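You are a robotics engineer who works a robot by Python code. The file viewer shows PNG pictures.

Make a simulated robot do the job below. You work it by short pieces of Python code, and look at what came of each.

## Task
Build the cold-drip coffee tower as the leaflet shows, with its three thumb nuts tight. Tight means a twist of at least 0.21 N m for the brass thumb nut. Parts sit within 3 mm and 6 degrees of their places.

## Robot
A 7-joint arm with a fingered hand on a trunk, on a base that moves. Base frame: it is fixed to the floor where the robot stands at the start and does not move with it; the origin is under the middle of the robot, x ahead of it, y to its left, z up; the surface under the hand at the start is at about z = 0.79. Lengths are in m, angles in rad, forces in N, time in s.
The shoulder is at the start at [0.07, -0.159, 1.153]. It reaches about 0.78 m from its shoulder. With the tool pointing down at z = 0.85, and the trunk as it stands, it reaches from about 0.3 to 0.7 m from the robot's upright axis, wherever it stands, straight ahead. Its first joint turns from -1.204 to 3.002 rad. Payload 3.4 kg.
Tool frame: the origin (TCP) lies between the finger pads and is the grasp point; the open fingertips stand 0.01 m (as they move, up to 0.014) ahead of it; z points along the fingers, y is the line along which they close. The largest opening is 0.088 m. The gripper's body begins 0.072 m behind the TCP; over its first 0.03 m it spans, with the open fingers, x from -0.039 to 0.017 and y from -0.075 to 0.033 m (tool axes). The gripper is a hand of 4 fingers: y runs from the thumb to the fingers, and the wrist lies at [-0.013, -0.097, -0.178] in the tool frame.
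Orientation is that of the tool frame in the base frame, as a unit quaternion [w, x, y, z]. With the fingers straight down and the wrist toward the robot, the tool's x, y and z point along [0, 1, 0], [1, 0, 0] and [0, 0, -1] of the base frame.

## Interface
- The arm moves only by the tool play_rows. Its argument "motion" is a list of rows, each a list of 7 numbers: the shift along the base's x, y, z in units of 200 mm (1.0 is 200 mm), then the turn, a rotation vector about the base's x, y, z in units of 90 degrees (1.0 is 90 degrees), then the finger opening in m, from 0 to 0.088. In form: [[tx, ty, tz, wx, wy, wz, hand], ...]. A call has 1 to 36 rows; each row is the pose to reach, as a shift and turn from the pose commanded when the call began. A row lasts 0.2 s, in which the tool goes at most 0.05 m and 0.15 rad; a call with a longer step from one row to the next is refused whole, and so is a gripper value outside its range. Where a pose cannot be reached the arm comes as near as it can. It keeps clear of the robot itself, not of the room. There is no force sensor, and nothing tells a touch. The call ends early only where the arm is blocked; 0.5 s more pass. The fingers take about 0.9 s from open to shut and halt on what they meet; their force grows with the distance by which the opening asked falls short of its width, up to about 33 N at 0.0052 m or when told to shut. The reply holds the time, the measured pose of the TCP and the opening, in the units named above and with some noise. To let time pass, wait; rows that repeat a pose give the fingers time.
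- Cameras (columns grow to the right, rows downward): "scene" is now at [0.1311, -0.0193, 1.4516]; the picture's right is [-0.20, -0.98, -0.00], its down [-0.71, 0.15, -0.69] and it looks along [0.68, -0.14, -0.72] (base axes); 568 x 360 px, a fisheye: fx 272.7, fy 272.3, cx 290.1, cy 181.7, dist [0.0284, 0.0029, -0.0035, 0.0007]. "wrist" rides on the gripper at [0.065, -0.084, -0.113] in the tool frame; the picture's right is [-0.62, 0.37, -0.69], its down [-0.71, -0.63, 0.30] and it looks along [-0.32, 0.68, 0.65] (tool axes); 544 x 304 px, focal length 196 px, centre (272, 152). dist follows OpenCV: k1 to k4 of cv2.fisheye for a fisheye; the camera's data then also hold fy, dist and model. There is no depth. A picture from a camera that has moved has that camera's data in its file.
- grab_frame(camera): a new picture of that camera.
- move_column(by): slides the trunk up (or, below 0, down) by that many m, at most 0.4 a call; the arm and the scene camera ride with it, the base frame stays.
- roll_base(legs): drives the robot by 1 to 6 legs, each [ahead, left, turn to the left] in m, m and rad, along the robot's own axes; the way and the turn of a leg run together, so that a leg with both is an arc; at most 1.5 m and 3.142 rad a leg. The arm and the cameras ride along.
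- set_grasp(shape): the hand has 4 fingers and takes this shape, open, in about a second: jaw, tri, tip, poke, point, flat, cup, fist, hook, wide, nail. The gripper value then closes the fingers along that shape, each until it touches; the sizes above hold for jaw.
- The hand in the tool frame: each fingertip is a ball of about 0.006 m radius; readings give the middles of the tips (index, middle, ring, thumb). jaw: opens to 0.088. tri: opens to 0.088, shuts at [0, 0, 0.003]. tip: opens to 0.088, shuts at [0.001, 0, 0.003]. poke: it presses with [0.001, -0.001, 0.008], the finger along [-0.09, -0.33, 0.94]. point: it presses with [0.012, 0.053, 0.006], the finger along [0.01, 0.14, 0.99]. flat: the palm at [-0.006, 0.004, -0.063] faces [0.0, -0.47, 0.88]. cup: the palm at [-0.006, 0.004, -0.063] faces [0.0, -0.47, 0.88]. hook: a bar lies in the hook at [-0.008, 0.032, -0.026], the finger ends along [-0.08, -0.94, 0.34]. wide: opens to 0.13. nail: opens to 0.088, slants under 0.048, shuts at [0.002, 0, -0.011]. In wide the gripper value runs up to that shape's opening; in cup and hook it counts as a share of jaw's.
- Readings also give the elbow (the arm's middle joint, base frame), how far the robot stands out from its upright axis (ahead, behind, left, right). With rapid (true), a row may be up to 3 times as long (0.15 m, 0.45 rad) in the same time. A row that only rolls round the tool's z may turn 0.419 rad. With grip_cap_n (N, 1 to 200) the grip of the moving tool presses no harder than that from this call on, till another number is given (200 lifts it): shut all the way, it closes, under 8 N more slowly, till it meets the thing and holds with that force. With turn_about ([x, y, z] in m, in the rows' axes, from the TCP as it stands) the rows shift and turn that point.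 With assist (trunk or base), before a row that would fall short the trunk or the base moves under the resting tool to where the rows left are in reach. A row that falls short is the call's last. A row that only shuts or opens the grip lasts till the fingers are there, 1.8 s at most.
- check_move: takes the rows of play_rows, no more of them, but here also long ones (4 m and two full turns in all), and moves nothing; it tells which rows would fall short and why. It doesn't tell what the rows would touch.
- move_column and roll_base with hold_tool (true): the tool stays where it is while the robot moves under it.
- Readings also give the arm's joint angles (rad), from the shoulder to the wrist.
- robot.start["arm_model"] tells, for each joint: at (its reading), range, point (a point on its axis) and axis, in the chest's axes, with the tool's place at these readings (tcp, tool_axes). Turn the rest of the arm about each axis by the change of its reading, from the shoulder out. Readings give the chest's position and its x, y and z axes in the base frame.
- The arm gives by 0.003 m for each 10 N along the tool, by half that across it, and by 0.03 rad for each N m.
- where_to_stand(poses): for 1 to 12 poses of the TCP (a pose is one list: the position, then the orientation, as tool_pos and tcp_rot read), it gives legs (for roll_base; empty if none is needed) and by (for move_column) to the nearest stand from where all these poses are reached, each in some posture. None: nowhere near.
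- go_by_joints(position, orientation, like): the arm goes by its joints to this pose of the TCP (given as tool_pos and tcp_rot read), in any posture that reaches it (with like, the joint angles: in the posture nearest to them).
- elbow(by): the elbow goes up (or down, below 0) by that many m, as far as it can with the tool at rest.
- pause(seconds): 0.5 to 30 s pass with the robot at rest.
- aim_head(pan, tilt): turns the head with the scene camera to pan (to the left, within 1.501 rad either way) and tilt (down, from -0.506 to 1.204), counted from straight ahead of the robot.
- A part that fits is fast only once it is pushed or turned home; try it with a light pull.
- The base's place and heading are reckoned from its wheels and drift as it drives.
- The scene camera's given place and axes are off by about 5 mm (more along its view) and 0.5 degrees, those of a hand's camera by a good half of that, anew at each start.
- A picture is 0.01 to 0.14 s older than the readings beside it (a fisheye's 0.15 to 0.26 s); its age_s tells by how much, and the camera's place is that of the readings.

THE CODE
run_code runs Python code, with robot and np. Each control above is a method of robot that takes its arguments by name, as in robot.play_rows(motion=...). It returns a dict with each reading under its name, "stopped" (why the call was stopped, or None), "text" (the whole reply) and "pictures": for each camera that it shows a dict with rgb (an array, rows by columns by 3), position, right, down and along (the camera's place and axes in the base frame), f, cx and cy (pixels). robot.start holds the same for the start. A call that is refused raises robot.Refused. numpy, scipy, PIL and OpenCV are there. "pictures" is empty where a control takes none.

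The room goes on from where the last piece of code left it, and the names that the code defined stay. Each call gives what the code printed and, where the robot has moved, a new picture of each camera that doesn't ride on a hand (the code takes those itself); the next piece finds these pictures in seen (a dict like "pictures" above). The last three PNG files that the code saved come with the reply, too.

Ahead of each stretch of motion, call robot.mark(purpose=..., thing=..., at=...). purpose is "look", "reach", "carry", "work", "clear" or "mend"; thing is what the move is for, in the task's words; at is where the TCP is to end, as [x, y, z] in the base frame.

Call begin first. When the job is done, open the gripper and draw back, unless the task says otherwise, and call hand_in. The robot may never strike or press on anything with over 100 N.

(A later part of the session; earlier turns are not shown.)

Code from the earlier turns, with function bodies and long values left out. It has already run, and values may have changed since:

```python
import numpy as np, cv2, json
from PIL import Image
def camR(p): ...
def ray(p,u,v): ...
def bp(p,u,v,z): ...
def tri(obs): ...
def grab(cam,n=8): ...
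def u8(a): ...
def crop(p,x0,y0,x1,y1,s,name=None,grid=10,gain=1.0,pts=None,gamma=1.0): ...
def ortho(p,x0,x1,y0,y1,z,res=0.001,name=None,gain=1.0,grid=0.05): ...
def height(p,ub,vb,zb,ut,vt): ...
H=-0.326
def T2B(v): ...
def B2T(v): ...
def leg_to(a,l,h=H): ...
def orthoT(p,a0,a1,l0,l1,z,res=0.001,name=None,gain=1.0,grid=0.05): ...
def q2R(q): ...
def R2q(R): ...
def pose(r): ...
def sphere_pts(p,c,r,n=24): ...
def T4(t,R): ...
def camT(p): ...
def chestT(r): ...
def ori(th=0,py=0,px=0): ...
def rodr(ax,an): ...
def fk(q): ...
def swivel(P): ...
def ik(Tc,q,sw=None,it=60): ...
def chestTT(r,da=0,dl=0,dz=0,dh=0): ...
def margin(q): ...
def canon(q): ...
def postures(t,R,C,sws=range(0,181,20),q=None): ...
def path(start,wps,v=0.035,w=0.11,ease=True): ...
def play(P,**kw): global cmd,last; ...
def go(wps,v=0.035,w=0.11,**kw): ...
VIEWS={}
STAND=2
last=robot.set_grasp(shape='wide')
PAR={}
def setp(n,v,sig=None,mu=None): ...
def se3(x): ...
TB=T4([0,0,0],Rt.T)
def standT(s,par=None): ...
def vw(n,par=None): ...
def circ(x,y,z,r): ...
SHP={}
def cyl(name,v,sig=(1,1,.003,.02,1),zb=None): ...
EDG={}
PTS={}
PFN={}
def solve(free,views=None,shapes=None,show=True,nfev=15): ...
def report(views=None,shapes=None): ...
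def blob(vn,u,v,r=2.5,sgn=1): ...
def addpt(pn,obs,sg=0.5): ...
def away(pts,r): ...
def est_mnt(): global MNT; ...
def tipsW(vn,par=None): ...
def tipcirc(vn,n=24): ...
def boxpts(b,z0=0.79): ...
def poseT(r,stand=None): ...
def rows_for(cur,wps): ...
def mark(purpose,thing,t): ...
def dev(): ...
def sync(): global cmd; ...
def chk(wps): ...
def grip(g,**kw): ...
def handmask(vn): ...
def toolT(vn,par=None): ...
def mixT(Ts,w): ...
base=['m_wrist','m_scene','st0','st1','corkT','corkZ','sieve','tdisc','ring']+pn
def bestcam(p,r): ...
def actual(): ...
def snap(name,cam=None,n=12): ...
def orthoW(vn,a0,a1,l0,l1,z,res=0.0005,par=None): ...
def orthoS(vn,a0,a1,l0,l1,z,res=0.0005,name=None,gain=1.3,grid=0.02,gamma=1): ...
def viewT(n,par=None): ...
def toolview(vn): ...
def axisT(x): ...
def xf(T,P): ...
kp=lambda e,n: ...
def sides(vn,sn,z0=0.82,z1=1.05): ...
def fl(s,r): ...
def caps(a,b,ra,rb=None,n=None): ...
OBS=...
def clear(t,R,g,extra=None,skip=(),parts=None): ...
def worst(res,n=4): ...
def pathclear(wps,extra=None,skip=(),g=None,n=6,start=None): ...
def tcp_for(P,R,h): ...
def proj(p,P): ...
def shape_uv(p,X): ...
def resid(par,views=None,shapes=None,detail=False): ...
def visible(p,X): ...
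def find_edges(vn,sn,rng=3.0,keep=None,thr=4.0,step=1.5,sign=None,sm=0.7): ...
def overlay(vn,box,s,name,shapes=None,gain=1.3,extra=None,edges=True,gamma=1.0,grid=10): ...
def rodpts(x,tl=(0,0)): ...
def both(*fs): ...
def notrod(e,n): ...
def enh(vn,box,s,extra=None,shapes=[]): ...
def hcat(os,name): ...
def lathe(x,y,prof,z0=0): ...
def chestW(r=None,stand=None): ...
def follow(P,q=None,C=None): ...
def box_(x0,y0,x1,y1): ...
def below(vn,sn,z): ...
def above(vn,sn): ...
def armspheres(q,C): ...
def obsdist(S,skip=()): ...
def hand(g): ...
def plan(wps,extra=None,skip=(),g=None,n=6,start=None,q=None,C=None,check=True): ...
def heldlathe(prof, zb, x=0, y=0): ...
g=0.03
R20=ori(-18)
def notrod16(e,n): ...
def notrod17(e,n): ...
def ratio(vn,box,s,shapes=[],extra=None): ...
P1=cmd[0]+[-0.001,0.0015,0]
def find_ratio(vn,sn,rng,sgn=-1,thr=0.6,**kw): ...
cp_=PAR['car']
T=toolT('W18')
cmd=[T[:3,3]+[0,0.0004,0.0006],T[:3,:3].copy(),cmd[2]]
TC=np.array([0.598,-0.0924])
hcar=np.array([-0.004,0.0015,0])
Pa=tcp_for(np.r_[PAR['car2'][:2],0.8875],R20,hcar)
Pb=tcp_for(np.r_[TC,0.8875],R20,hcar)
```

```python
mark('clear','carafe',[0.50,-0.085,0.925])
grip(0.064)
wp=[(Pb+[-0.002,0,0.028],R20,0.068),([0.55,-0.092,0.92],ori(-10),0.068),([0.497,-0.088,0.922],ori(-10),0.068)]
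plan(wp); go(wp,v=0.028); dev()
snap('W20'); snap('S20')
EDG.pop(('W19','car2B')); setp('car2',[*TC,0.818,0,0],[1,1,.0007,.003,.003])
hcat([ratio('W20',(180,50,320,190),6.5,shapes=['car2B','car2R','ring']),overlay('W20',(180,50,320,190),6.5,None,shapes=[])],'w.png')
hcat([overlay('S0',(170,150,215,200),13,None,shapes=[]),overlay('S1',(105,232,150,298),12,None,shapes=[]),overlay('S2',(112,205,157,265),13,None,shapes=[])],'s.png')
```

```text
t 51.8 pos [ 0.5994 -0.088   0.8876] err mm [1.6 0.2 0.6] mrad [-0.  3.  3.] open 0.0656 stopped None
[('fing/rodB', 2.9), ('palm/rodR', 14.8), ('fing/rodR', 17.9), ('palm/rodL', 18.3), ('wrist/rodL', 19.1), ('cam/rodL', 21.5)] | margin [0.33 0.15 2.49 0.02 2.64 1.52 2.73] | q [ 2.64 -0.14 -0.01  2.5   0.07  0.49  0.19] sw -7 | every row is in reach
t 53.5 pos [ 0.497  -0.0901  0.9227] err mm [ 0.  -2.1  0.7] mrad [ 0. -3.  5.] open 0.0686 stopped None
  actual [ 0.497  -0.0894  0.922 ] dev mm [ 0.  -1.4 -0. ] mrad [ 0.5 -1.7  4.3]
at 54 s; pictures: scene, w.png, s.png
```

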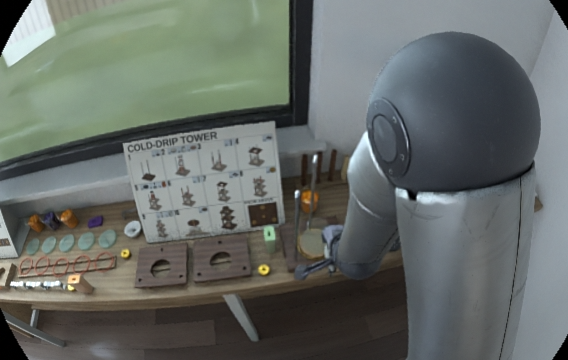

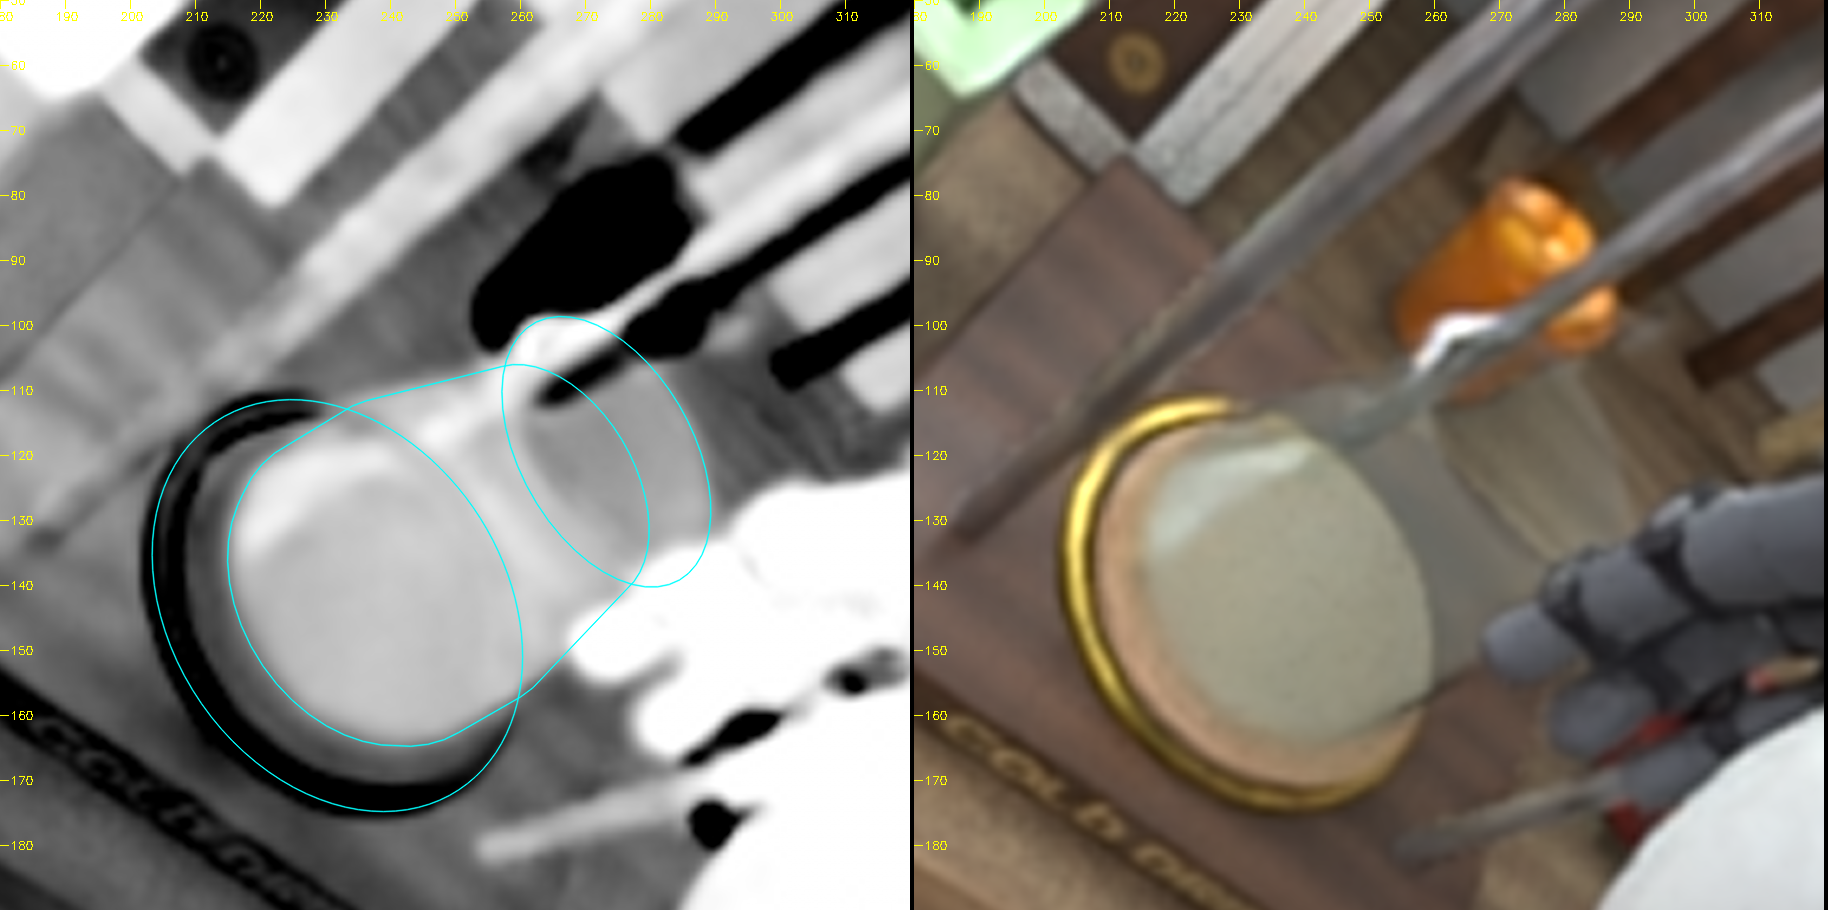

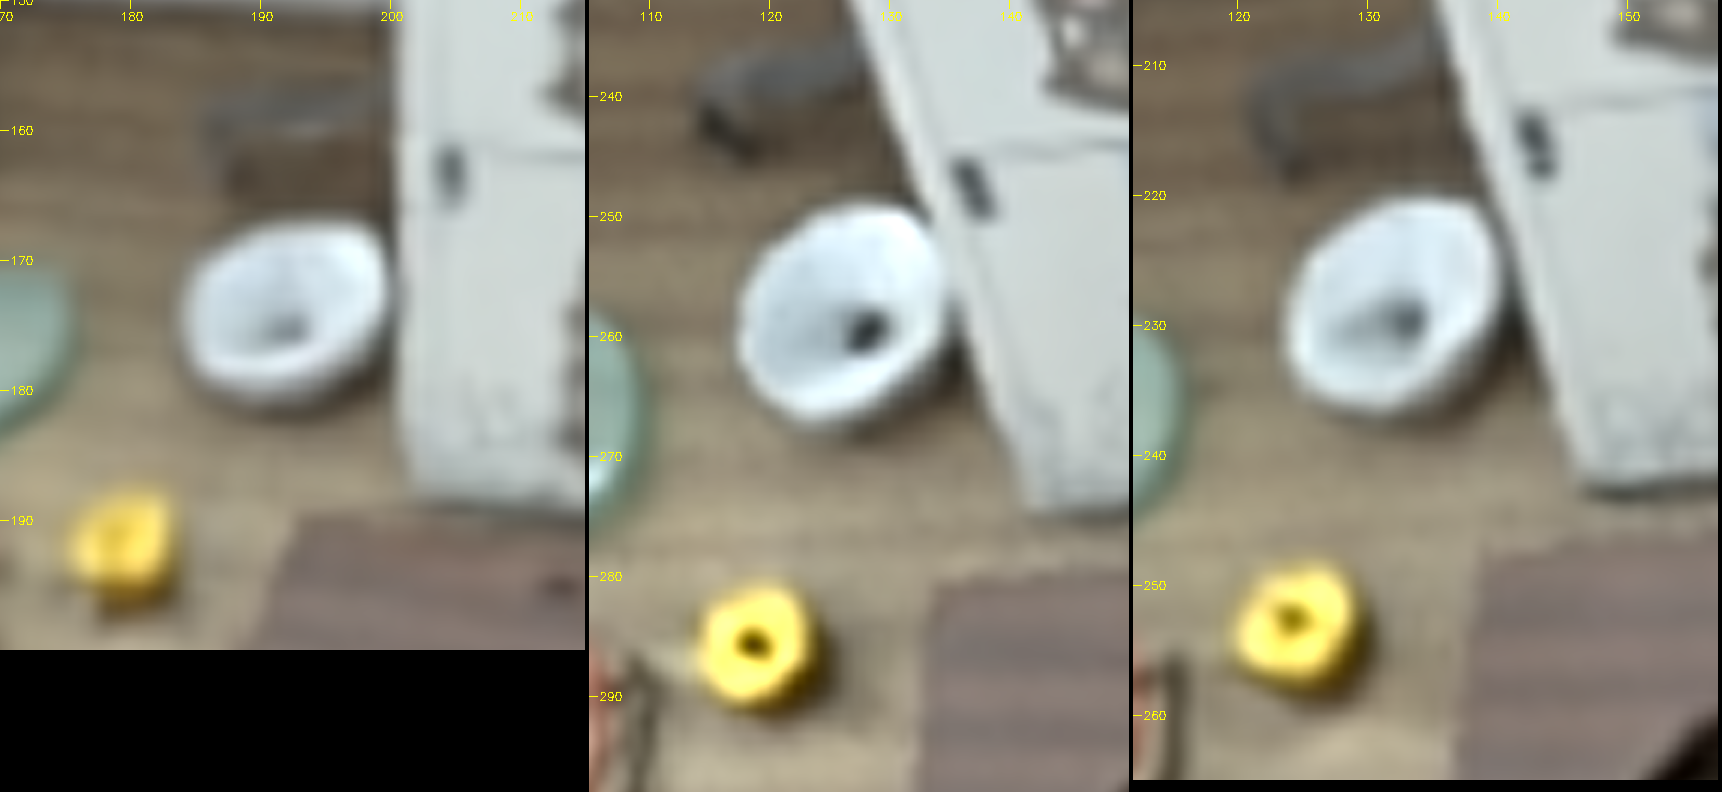

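```python
SV=['S0','S1','S2','S20']
def addblob(pn,X,views,r=2.0,sgn=-1,sg=0.4):
    obs={}
    for v in views:
        u=proj(vw(v),np.array(X)); b=blob(v,*u,r+1.2,sgn); obs[v]=blob(v,*b,r,sgn)
    PAR.pop(pn,None); return addpt(pn,obs,sg)
for pn_,X in(('h1L',(0.567,0.228,0.815)),('h1R',(0.565,0.108,0.815)),('h1B',(0.655,0.168,0.815)),('h2L',(0.568,0.398,0.815)),('h2R',(0.565,0.279,0.815)),('h2B',(0.657,0.338,0.815))):
    print(pn_,addblob(pn_,X,SV).round(4))
print(addpt('nut2',{'S0':(179,191.5),'S1':blob('S1',118.7,285.7,1.5,-1),'S2':blob('S2',124.2,252.6,1.5,-1)}))
print(addpt('nut1',{'S0':blob('S0',296.7,233.4,1.5,-1),'S1':blob('S1',267.7,308.7,1.5,-1),'S2':blob('S2',264.3,268.7,1.5,-1),'W11':blob('W11',99.5,49,7,-1)}))
print(addpt('lfBL',{'S0':(201.5,187.5),'S1':(141.7,274.5),'S2':(146.5,242.3)},1))
print(addpt('lfTL',{'S0':(202.3,97.5),'S1':(110.7,169.5),'S2':(122,142.7)},1))
print(addpt('lfTR',{'S0':(339,105.3),'S1':(279.6,146),'S2':(274.5,121)},1))
setp('fun',[0.738,0.44,0.82,0.028]); SHP['fun']=(['fun'],lambda par:circ(*par['fun']))
LP=['h1L','h1R','h1B','h2L','h2R','h2B','nut1','nut2','lfBL','lfTL','lfTR']
for rng in(3,1.5):
    for v in SV[:3]: find_edges(v,'fun',rng,sign=(-0.6,-0.8,-1),thr=10)
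    solve(['fun'],shapes=['fun'],show=False)
solve(base+LP+['fun']+['n_'+v for v in VIEWS if v[0]!='T'],shapes=[s for s in list(SHP)+list(PAR)+list(PFN) if not s.startswith(('hc','car2','cork3'))],show=['m_wrist','m_scene','ring','st0','st1','fun']+LP,nfev=4)
report(shapes=LP+['fun'])
hcat([overlay('S0',(170,150,215,200),13,None,shapes=['fun']),overlay('S1',(105,232,150,298),12,None,shapes=['fun']),overlay('S2',(112,205,157,265),13,None,shapes=['fun'])],'s.png')
```

```text
h1L [0.5666 0.2241 0.8057]
h1R [0.5656 0.1032 0.8054]
h1B [0.6533 0.1618 0.8109]
h2L [0.5692 0.3973 0.8036]
h2R [0.5647 0.2733 0.8093]
h2B [0.6567 0.3338 0.8081]
[0.66518081 0.4619718  0.79818594]
[0.55378525 0.05582496 0.80323028]
[0.69506083 0.39055793 0.7958625 ]
[0.85802622 0.39362389 1.04477109]
[ 0.83551411 -0.03376723  1.05023576]
m_wrist [ 0.0003  0.001  -0.0039 -0.0067 -0.0005 -0.0005] sd [0.3 0.3 0.2 1.1 1.  0.9]
m_scene [ 0.0002 -0.0032  0.0108  0.0018 -0.0008 -0.0006] sd [1.9 1.8 1.3 2.5 2.5 1.6]
st0 [-0.0005 -0.0009  0.0009] sd [0.6 0.6 1.3]
st1 [-0.0009  0.      0.0012] sd [0.6 0.6 1.2]
ring [ 0.5988 -0.0921  0.8128  0.049 ] sd [0.2 0.2 0.3 0.1]
h1L [0.5665 0.2237 0.8057] sd [3.  1.9 6. ]
h1R [0.5653 0.1028 0.8062] sd [2.7 0.9 5.5]
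h1B [0.6535 0.1615 0.8102] sd [3.9 1.4 6.2]
h2L [0.5687 0.3966 0.8042] sd [3.3 3.8 6.6]
h2R [0.5643 0.2727 0.81  ] sd [3.  2.3 6. ]
h2B [0.657  0.3338 0.807 ] sd [4.3 3.3 6.9]
nut1 [0.5539 0.0555 0.8035] sd [1.3 0.8 1.9]
nut2 [0.6649 0.4615 0.7979] sd [5.7 6.  9. ]
lfBL [0.6953 0.3907 0.7947] sd [11.2  9.2 16.7]
lfTL [0.862  0.3954 1.0415] sd [19.4 11.6 13.3]
lfTR [ 0.8388 -0.0339  1.0479] sd [17.5  2.7 12.2]
fun [0.7515 0.4469 0.8013 0.0296] sd [3.8 3.4 5.1 0.3]
cost 647 n 4293
('S0', 'fun') 29 mean 0.09 mad 0.19; ('S1', 'fun') 37 mean -0.09 mad 0.16; ('S2', 'fun') 34 mean 0.07 mad 0.16; ('S0', 'h1L') 2 [-0.1 -0.2]; ('S1', 'h1L') 2 [ 0.2 -0.1]; ('S2', 'h1L') 2 [0.  0.2]; ('S20', 'h1L') 2 [-0.   0.1]; ('S0', 'h1R') 2 [ 0.3 -0. ]; ('S1', 'h1R') 2 [-0.2  0. ]; ('S2', 'h1R') 2 [-0.1 -0. ]; ('S20', 'h1R') 2 [0.  0.1]; ('S0', 'h1B') 2 [ 0.2 -0.1]; ('S1', 'h1B') 2 [-0.1 -0. ]; ('S2', 'h1B') 2 [0.  0.1]; ('S20', 'h1B') 2 [-0.   0.1]; ('S0', 'h2L') 2 [-0. -0.]; ('S1', 'h2L') 2 [-0. -0.]; ('S2', 'h2L') 2 [-0.1  0.1]; ('S20', 'h2L') 2 [ 0.1 -0.1]; ('S0', 'h2R') 2 [0.3 0.1]; ('S1', 'h2R') 2 [-0.2  0.1]; ('S2', 'h2R') 2 [-0.1  0.1]; ('S20', 'h2R') 2 [-0.  -0.2]; ('S0', 'h2B') 2 [ 0.3 -0. ]; ('S1', 'h2B') 2 [-0.1 -0.1]; ('S2', 'h2B') 2 [-0.1  0.1]; ('S20', 'h2B') 2 [-0.   0.1]; ('S0', 'nut2') 2 [-0.3  0. ]; ('S1', 'nut2') 2 [0.3 0.1]; ('S2', 'nut2') 2 [-0.1 -0.2]; ('S0', 'nut1') 2 [-0.1 -0. ]; ('S1', 'nut1') 2 [0.  0.1]; ('S2', 'nut1') 2 [ 0. -0.]; ('W11', 'nut1') 2 [0. 0.]; ('S0', 'lfBL') 2 [0. 0.]; ('S1', 'lfBL') 2 [0. 0.]; ('S2', 'lfBL') 2 [-0. -0.]; ('S0', 'lfTL') 2 [0.  0.4]; ('S1', 'lfTL') 2 [-0.   0.2]; ('S2', 'lfTL') 2 [-0.  -0.5]; ('S0', 'lfTR') 2 [-0.2 -0. ]; ('S1', 'lfTR') 2 [-0.2 -0. ]; ('S2', 'lfTR') 2 [0.4 0. ];
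at 54 s; pictures: s.png
```

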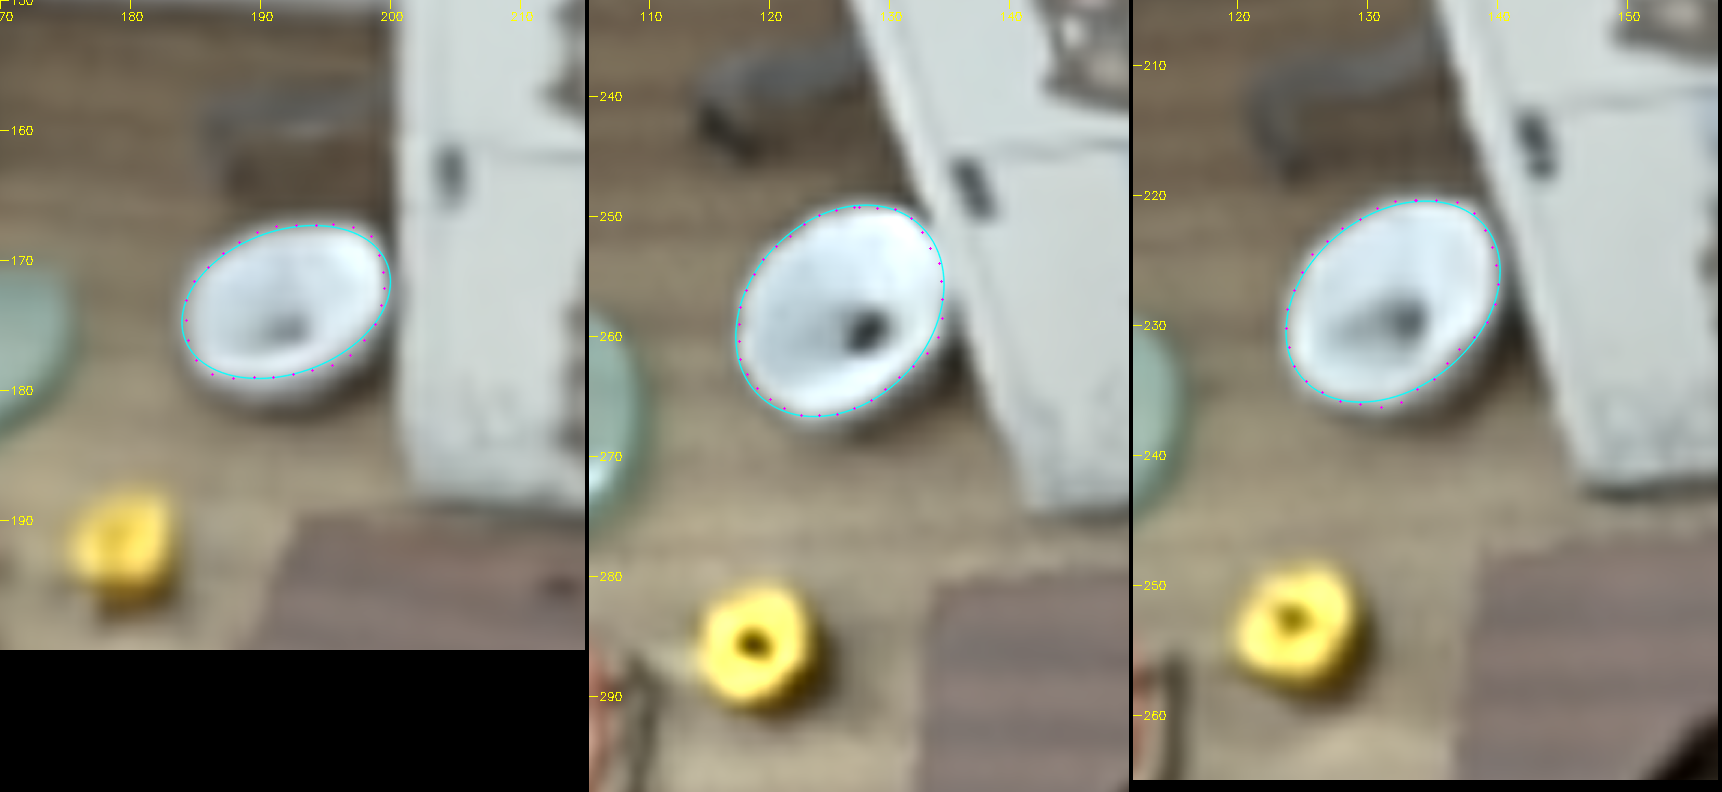

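```python
print(addpt('green',{'S0':(310.7,201.7),'S1':(274,270.7),'S2':blob('S2',270.3,231.3,1.5,-1)}))
print(addpt('oblock',{'S0':blob('S0',128,200,1.5,-1),'S1':blob('S1',66,315.5,2,-1),'S2':blob('S2',74.5,279,2,-1)}))
OBS['leaflet']=(0.70,0.9,-0.035,0.395,0.79,0.86); OBS['leaflet2']=(0.735,0.9,-0.035,0.395,0.86,0.92); OBS['leaflet3']=(0.77,0.9,-0.035,0.395,0.92,0.98); OBS['leaflet4']=(0.805,0.9,-0.035,0.395,0.98,1.05)
OBS['car']=(0.598,-0.0924,0.028,0.896)
def shifted(da,dl,dz=0,dh=0):
    C=chestW().copy(); M=T4([da,dl,dz],np.eye(3)); C=M@C; C[:3,:3]=rodr([0,0,1],dh)@C[:3,:3]
    return C
for da,dl in((0.06,0.27),(0.05,0.32),(0.0,0.38)):
    C=shifted(da,dl); st=(cmd[0]+[da,dl,0],cmd[1],0.068)
    for th in(5,20):
        q=plan([([0.64,0.40,0.93],ori(0),0.075),([0.74,0.446,0.87],ori(th),0.075),([0.75,0.446,0.81],ori(th),0.075)],start=st,C=C,skip=['table'])
        q=plan([([0.72,0.44,0.88],ori(th),0.06),([0.56,0.2,0.95],ori(-10),0.06),([0.495,0.0,0.94],ori(-22),0.06),([0.52,-0.085,0.935],ori(-22),0.06),([0.598,-0.092,0.92],ori(-22),0.06)],start=(np.array([0.75,0.446,0.81]),ori(th),0.06),C=C,q=q,skip=['table'])
    print()
```

```text
[0.62178367 0.02534236 0.86446114]
[0.55740849 0.58660528 0.8564698 ]
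[('fing/leaflet2', 5.1), ('palm/leaflet2', 6.6), ('palm/leaflet3', 14.1), ('fing/leaflet3', 15.9), ('wrist/leaflet2', 17.3), ('palm/leaflet', 18.0)] | margin [ 0.22 -0.37  2.22  0.02  2.42  1.53  2.63] | q [ 1.81 -0.77 -0.31  1.1   0.39 -0.16  0.37] sw -29 | 
[('fing/leaflet2', -3.6), ('palm/leaflet2', 6.8), ('fing/rodB', 7.7), ('fing/rodR', 12.9), ('palm/rodR', 13.5), ('fing/rodL', 14.9)] | margin [ 0.01 -0.37  1.77 -0.1   2.34  1.53  2.64] | q [ 2.67  0.62 -0.53  1.92 -0.43  0.12 -0.02] sw 13 | 
[('palm/leaflet2', -1.4), ('wrist/leaflet2', 4.7), ('fing/leaflet2', 8.6), ('palm/leaflet3', 15.2), ('palm/leaflet', 22.8), ('fing/leaflet3', 23.0)] | margin [ 0.21 -0.3   2.22  0.02  2.4   1.53  2.69] | q [ 1.86 -0.53  0.01  1.13  0.19 -0.05  0.03] sw -8 | 
[('palm/leaflet2', -0.5), ('fing/leaflet2', 1.0), ('fing/rodB', 7.7), ('wrist/leaflet2', 7.8), ('fing/rodR', 12.9), ('palm/rodR', 13.5)] | margin [-0.   -0.13  1.77 -0.11  2.38  1.53  2.88] | q [ 2.67  0.63 -0.53  1.92 -0.38  0.12 -0.07] sw 13 | 

[('fing/leaflet2', 4.8), ('palm/leaflet2', 6.6), ('palm/leaflet3', 14.1), ('fing/leaflet3', 15.6), ('wrist/leaflet2', 17.3), ('palm/leaflet', 18.0)] | margin [ 0.29 -0.21  2.32  0.02  2.54  1.53  2.74] | q [ 1.87 -0.61 -0.18  1.2   0.3  -0.06  0.26] sw -21 | 
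[('fing/leaflet2', -3.6), ('palm/leaflet2', 6.8), ('fing/rodB', 7.7), ('fing/rodR', 12.9), ('palm/rodR', 13.5), ('fing/rodL', 14.9)] | margin [-0.07 -0.21  1.72  0.    2.28  1.61  2.74] | q [ 2.69  0.79 -0.51  1.72 -0.51 -0.03 -0.07] sw 20 | 
[('palm/leaflet2', -1.4), ('wrist/leaflet2', 4.7), ('fing/leaflet2', 7.7), ('palm/leaflet3', 15.2), ('fing/leaflet3', 22.5), ('palm/leaflet', 22.8)] | margin [ 0.28 -0.13  2.32  0.02  2.52  1.53  2.73] | q [ 1.87 -0.36  0.09  1.21  0.05  0.   -0.02] sw -1 | 
[('palm/leaflet2', -0.5), ('fing/leaflet2', 1.0), ('fing/rodB', 7.7), ('wrist/leaflet2', 7.8), ('fing/rodR', 12.9), ('palm/rodR', 13.5)] | margin [-0.08  0.04  1.72 -0.    2.33  1.61  2.81] | q [ 2.69  0.79 -0.51  1.72 -0.46 -0.03 -0.12] sw 20 | 

[('fing/leaflet2', 2.8), ('palm/leaflet2', 6.6), ('palm/leaflet3', 14.1), ('fing/leaflet3', 14.2), ('wrist/leaflet2', 17.3), ('palm/leaflet', 18.0)] | margin [0.33 0.03 2.43 0.03 2.72 1.53 2.8 ] | q [ 1.76 -0.37 -0.14  0.99  0.12 -0.14  0.2 ] sw -12 | 
[('fing/leaflet2', -3.6), ('palm/leaflet2', 6.8), ('fing/rodB', 7.7), ('fing/rodR', 12.9), ('palm/rodR', 13.5), ('fing/rodL', 14.9)] | margin [0.02 0.03 1.85 0.28 2.35 1.72 2.73] | q [ 2.45  0.96 -0.21  1.28 -0.48 -0.29 -0.22] sw 29 | 
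[('palm/leaflet2', -1.4), ('wrist/leaflet2', 4.7), ('fing/leaflet2', 5.4), ('palm/leaflet3', 15.2), ('fing/leaflet3', 20.3), ('palm/leaflet', 22.8)] | margin [0.33 0.08 2.37 0.03 2.68 1.54 2.78] | q [ 1.75 -0.14  0.18  0.97 -0.11 -0.14 -0.12] sw 9 | 
[('palm/leaflet2', -0.5), ('fing/leaflet2', 1.0), ('fing/rodB', 7.7), ('wrist/leaflet2', 7.8), ('fing/rodR', 12.9), ('palm/rodR', 13.5)] | margin [0.03 0.26 1.85 0.28 2.41 1.73 2.69] | q [ 2.44  0.95 -0.23  1.28 -0.42 -0.28 -0.26] sw 28 |
at 54 s; pictures: none, as the robot has not moved
```

```python
for k in('leaflet2','leaflet3','leaflet4'): OBS.pop(k)
OBS['leaflet']=('wedge',); OBS['green']=(0.622,0.025,0.027,0.867); OBS['oblock']=(0.557,0.587,0.03,0.862)
def obsdist(S,skip=()):
    res={}; X=S[:,:3]
    for o,ob in OBS.items():
        if o in skip: continue
        if o=='table': d=np.where(X[:,0]>0.5-S[:,3],X[:,2]-ob[3],1)
        elif o=='leaflet':
            q=np.c_[-(X[:,0]-0.69)*0.85+(X[:,2]-0.79)*0.527,np.maximum(-0.036-X[:,1],X[:,1]-0.396),X[:,2]-1.05]; d=np.linalg.norm(np.maximum(q,0),axis=1)+np.minimum(q.max(1),0)
        elif len(ob)==6:
            q=np.maximum(np.array(ob[0::2])-X,X-np.array(ob[1::2])); d=np.linalg.norm(np.maximum(q,0),axis=1)+np.minimum(q.max(1),0)
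        else:
            dr=np.hypot(X[:,0]-ob[0],X[:,1]-ob[1])-ob[2]; dz=X[:,2]-ob[3]
            d=np.hypot(np.maximum(dr,0),np.maximum(dz,0))+np.minimum(np.maximum(dr,dz),0)
        res[o]=float((d-S[:,3]).min())
    return res
def clear(t,R,g,extra=None,skip=(),parts=None):
    Hs=hand(g); res={}
    if extra is not None: Hs['held']=extra
    for k,S in Hs.items():
        res.update({(k,o):v for o,v in obsdist(np.c_[S[:,:3]@R.T+t,S[:,3]],skip).items()})
    return res
print(worst(clear(cmd[0]+[0,0.06,0],cmd[1],0.068)),worst(clear(cmd[0]+[0,0.075,0],cmd[1],0.068)))
def basepos(): 
    x,y,h=last['robot x, y, heading']; return xf(standT(STAND)@TB,[x,y,0])[:2],h-H+(PAR['st%d'%STAND][2] if 'st%d'%STAND in PAR else 0)
def drive(targets,hold=False):
    """targets: list of (a,l,heading) of the robot's axis in bench axes"""
    global last,STAND,cmd
    p,h=basepos(); legs=[]
    for a,l,hh in targets:
        d=rodr([0,0,1],-h)[:2,:2]@(np.array([a,l])-p); th=hh-h
        if abs(th)>1e-4: d=np.linalg.solve(np.array([[np.sin(th),-(1-np.cos(th))],[1-np.cos(th),np.sin(th)]])/th,d)
        legs.append([float(d[0]),float(d[1]),float(th)]); p,h=np.array([a,l]),hh
    old=PAR.get('st%d'%STAND,np.zeros(3)).copy()
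    last=robot.roll_base(legs=legs,hold_tool=hold); STAND+=1; setp('st%d'%STAND,old,[.005,.005,.01])
    T=actual(); cmd=[T[:3,3].copy(),T[:3,:3].copy(),cmd[2]]
    print('t',last['time'],'stopped',last['stopped'],'base',basepos(),'tool',cmd[0].round(4))
print(basepos())
mark('reach','funnel',[0.75,0.446,0.81])
p0,h0=basepos(); drive([(0.10,0.45,h0)])
snap('W21'); snap('S21')
overlay('W21',(0,0,420,304),4.5,'w.png',shapes=[],extra=[PAR[k] for k in LP],grid=20,gain=1.1)
overlay('S21',(150,100,440,330),6,'s.png',shapes=['fun','ring','sieve'],extra=[PAR[k] for k in LP],gain=1.2);
```

```text
[('fing/rodL', 10.9), ('palm/rodL', 35.0), ('fing/car', 46.0), ('thumb/rodL', 69.8)] [('fing/rodL', 13.4), ('palm/rodL', 37.5), ('fing/car', 53.2), ('thumb/rodL', 72.8)]
(array([0.10257757, 0.06877334]), -0.0040000000000000036)
t 56.3 stopped None base (array([0.09518877, 0.45315188]), np.float64(-0.0050000000000000044)) tool [0.4936 0.2919 0.9205]
at 56 s; pictures: scene, w.png, s.png
```

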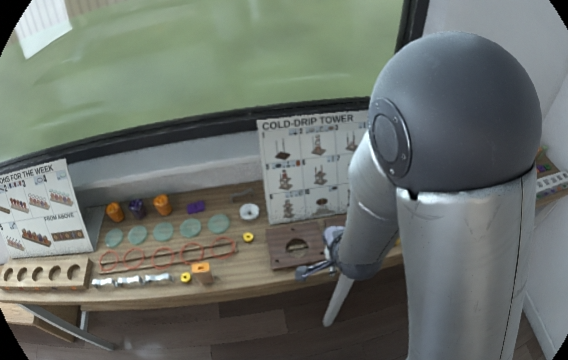

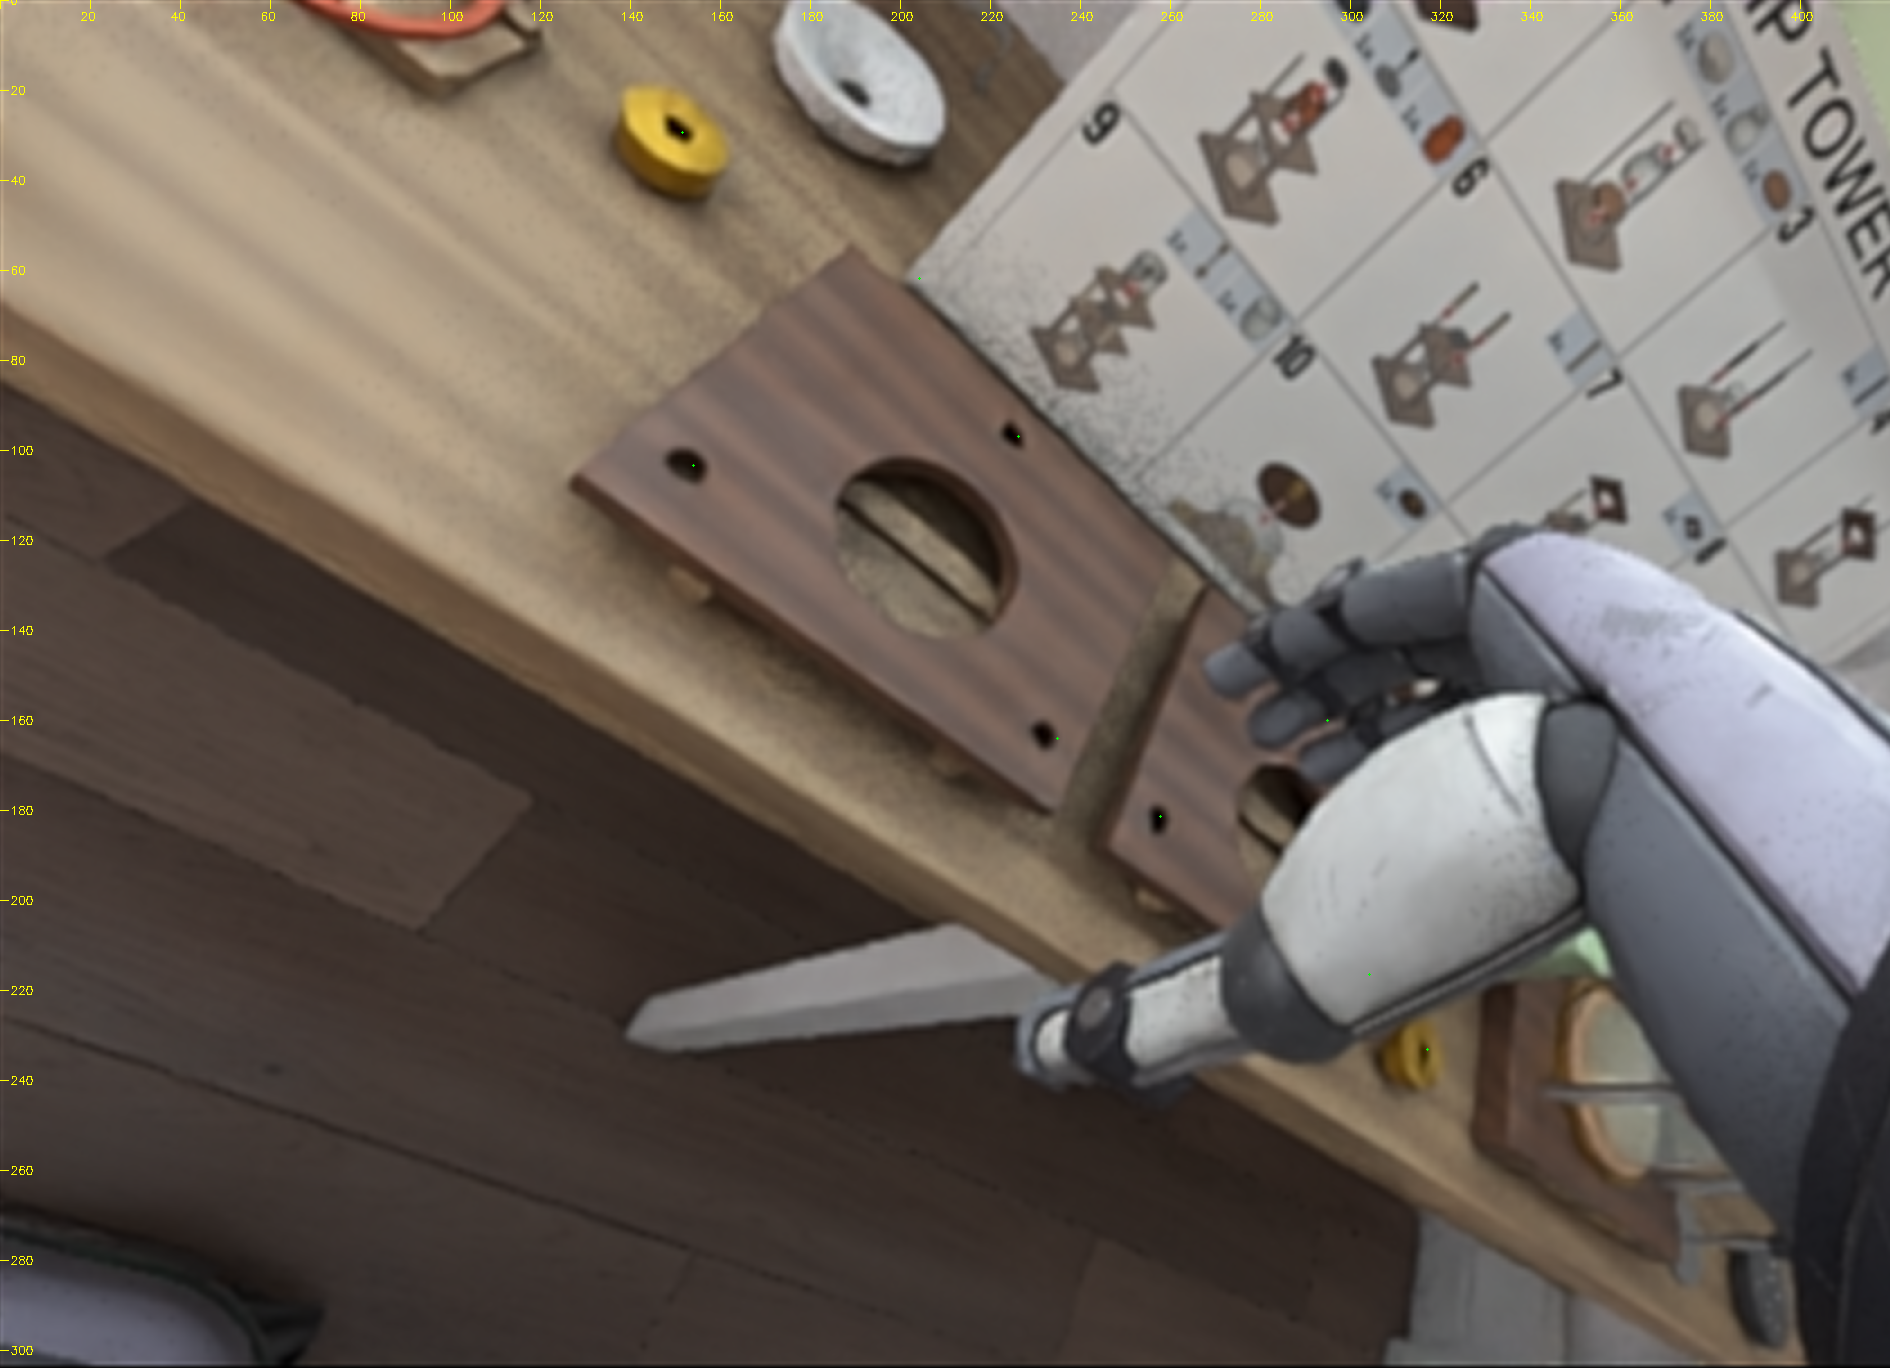

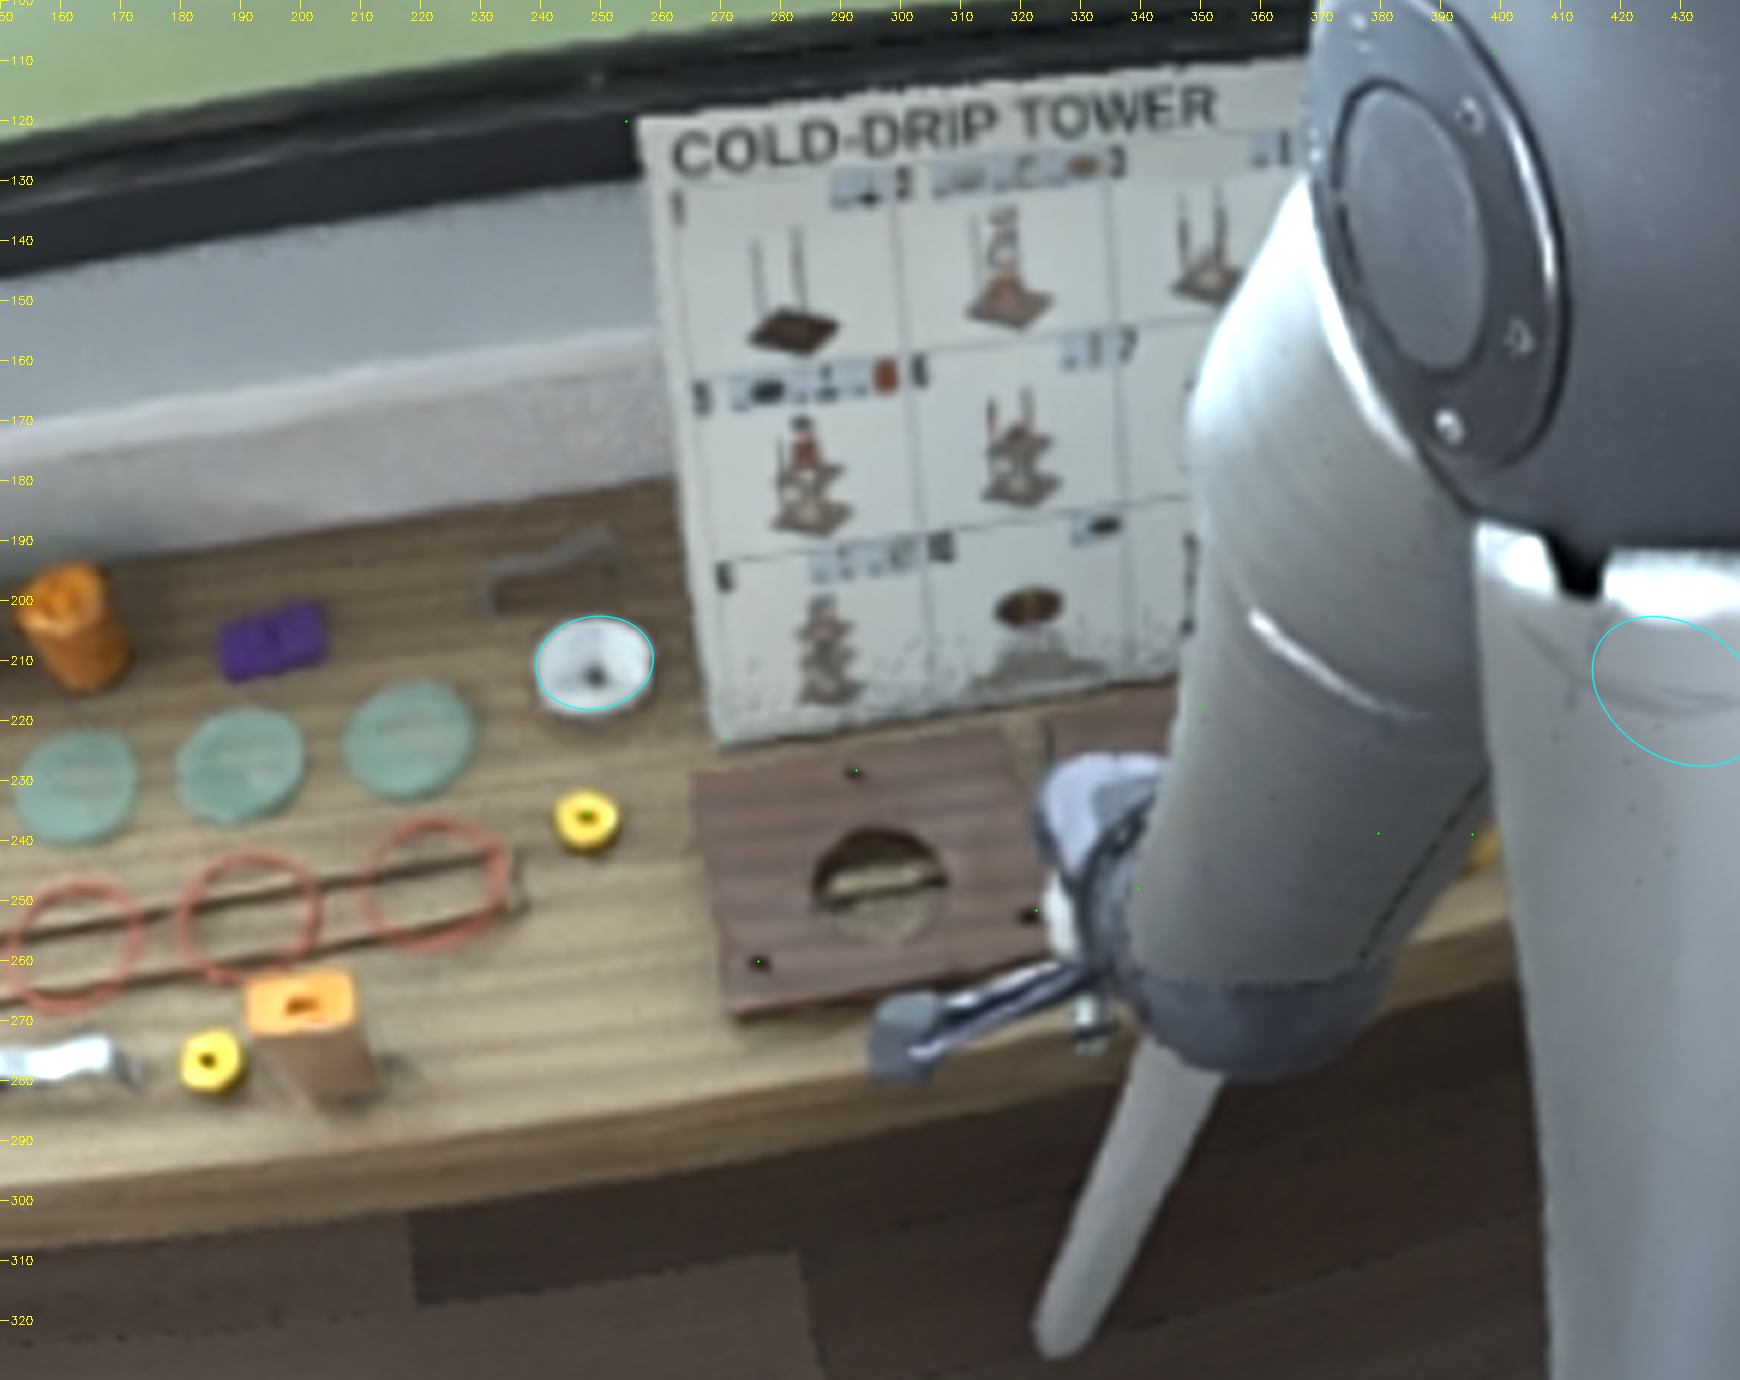

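```python
def obsblob(vn,pn,u,v,r,sgn=-1,sg=0.5): PTS[vn,pn]=(blob(vn,u,v,r,sgn),sg)
obsblob('W21','h2L',152.5,103.3,6); obsblob('W21','h2B',225,96.3,3.5); obsblob('W21','h2R',232,163.3,4); obsblob('W21','h1L',257.3,182,3.5); obsblob('W21','nut2',151,28.5,4.5)
obsblob('S21','h2L',276.5,260.5,2); obsblob('S21','h2B',292.3,228.8,2); obsblob('S21','h2R',321.5,252.5,2); obsblob('S21','nut2',247.8,236.2,1.5)
PTS['W21','lfBL']=(np.array([201,61.]),1.5); PTS['S21','lfBL']=(np.array([269,224.]),1); PTS['S21','lfTL']=(np.array([256,119.3]),1); obsblob('S21','oblock',200,267.3,2.5)
solve(['st3','n_W21']+LP+['oblock'],shapes=LP+['oblock'])
T=toolT('W21'); cmd=[T[:3,3].copy(),T[:3,:3].copy(),cmd[2]]
Rg=ori(10)
wp=[([0.60,0.345,0.92],ori(-5),0.072)]
plan(wp+[([0.72,0.44,0.875],Rg,0.075),([0.75,0.446,0.845],Rg,0.075),([0.75,0.446,0.80],Rg,0.075)],skip=['table'])
go(wp); dev()
snap('W22',n=24)
def leaf(vn,res=0.0003,s0=0,s1=0.43,t0=0,t1=0.31):
    O=np.array([0.693,0.393,0.79]); ex=np.array([-0.012,-1,0]); ey=np.array([0.527,-0.005,0.85])
    S,Tt=np.meshgrid(np.arange(s0,s1,res),np.arange(t1,t0,-res)); p=vw(vn); uv=proj(p,O+S[...,None]*ex+Tt[...,None]*ey).astype(np.float32)
    return u8(cv2.remap(p['rgb'].astype(np.float32),uv[...,0],uv[...,1],cv2.INTER_CUBIC)*1.25)
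Image.fromarray(leaf('W21',0.00023)).save('l1.png'); Image.fromarray(leaf('W22',0.00023)).save('l2.png')
```

```text
st3 [ 0.0013 -0.0017 -0.0012] sd [1.9 1.1 4. ]
h1L [0.5656 0.2231 0.8074] sd [0.9 0.6 1.6]
h1R [0.5653 0.1028 0.8062] sd [2.5 0.7 5.1]
h1B [0.6535 0.1615 0.8102] sd [3.6 1.2 5.7]
h2L [0.5678 0.3954 0.8065] sd [1.3 1.3 2.5]
h2R [0.5662 0.2741 0.8062] sd [1.  0.7 1.8]
h2B [0.657  0.3338 0.8069] sd [1.5 0.9 2. ]
nut1 [0.5539 0.0555 0.8035] sd [1.1 0.7 1.7]
nut2 [0.663  0.4596 0.8008] sd [2.  1.7 2.6]
lfBL [0.6987 0.3933 0.7898] sd [3.6 2.  4.6]
lfTL [0.8526 0.3895 1.0488] sd [5.2 2.7 3.7]
lfTR [ 0.8388 -0.0339  1.0479] sd [17.4  2.7 12.1]
oblock [0.5561 0.5845 0.8584] sd [1.6 2.2 2.8]
cost 11 n 121
[('palm/leaflet', 7.1), ('fing/leaflet', 10.4), ('thumb/leaflet', 32.2), ('wrist/leaflet', 32.9), ('fing/wall', 64.1), ('cam/leaflet', 65.5)] | margin [0.34 0.11 2.48 0.04 2.75 1.53 2.81] | q [ 1.73 -0.29 -0.03  0.96  0.02 -0.12  0.11] sw -5 | every row is in reach
t 57.9 pos [0.5998 0.3444 0.92  ] err mm [-0.2 -0.6  0. ] mrad [-2.  4. -5.] open 0.0725 stopped None
  actual [0.5997 0.3444 0.9195] dev mm [-0.3 -0.6 -0.5] mrad [-1.7  3.2 -5.2]
at 58 s; pictures: scene, l1.png, l2.png
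```

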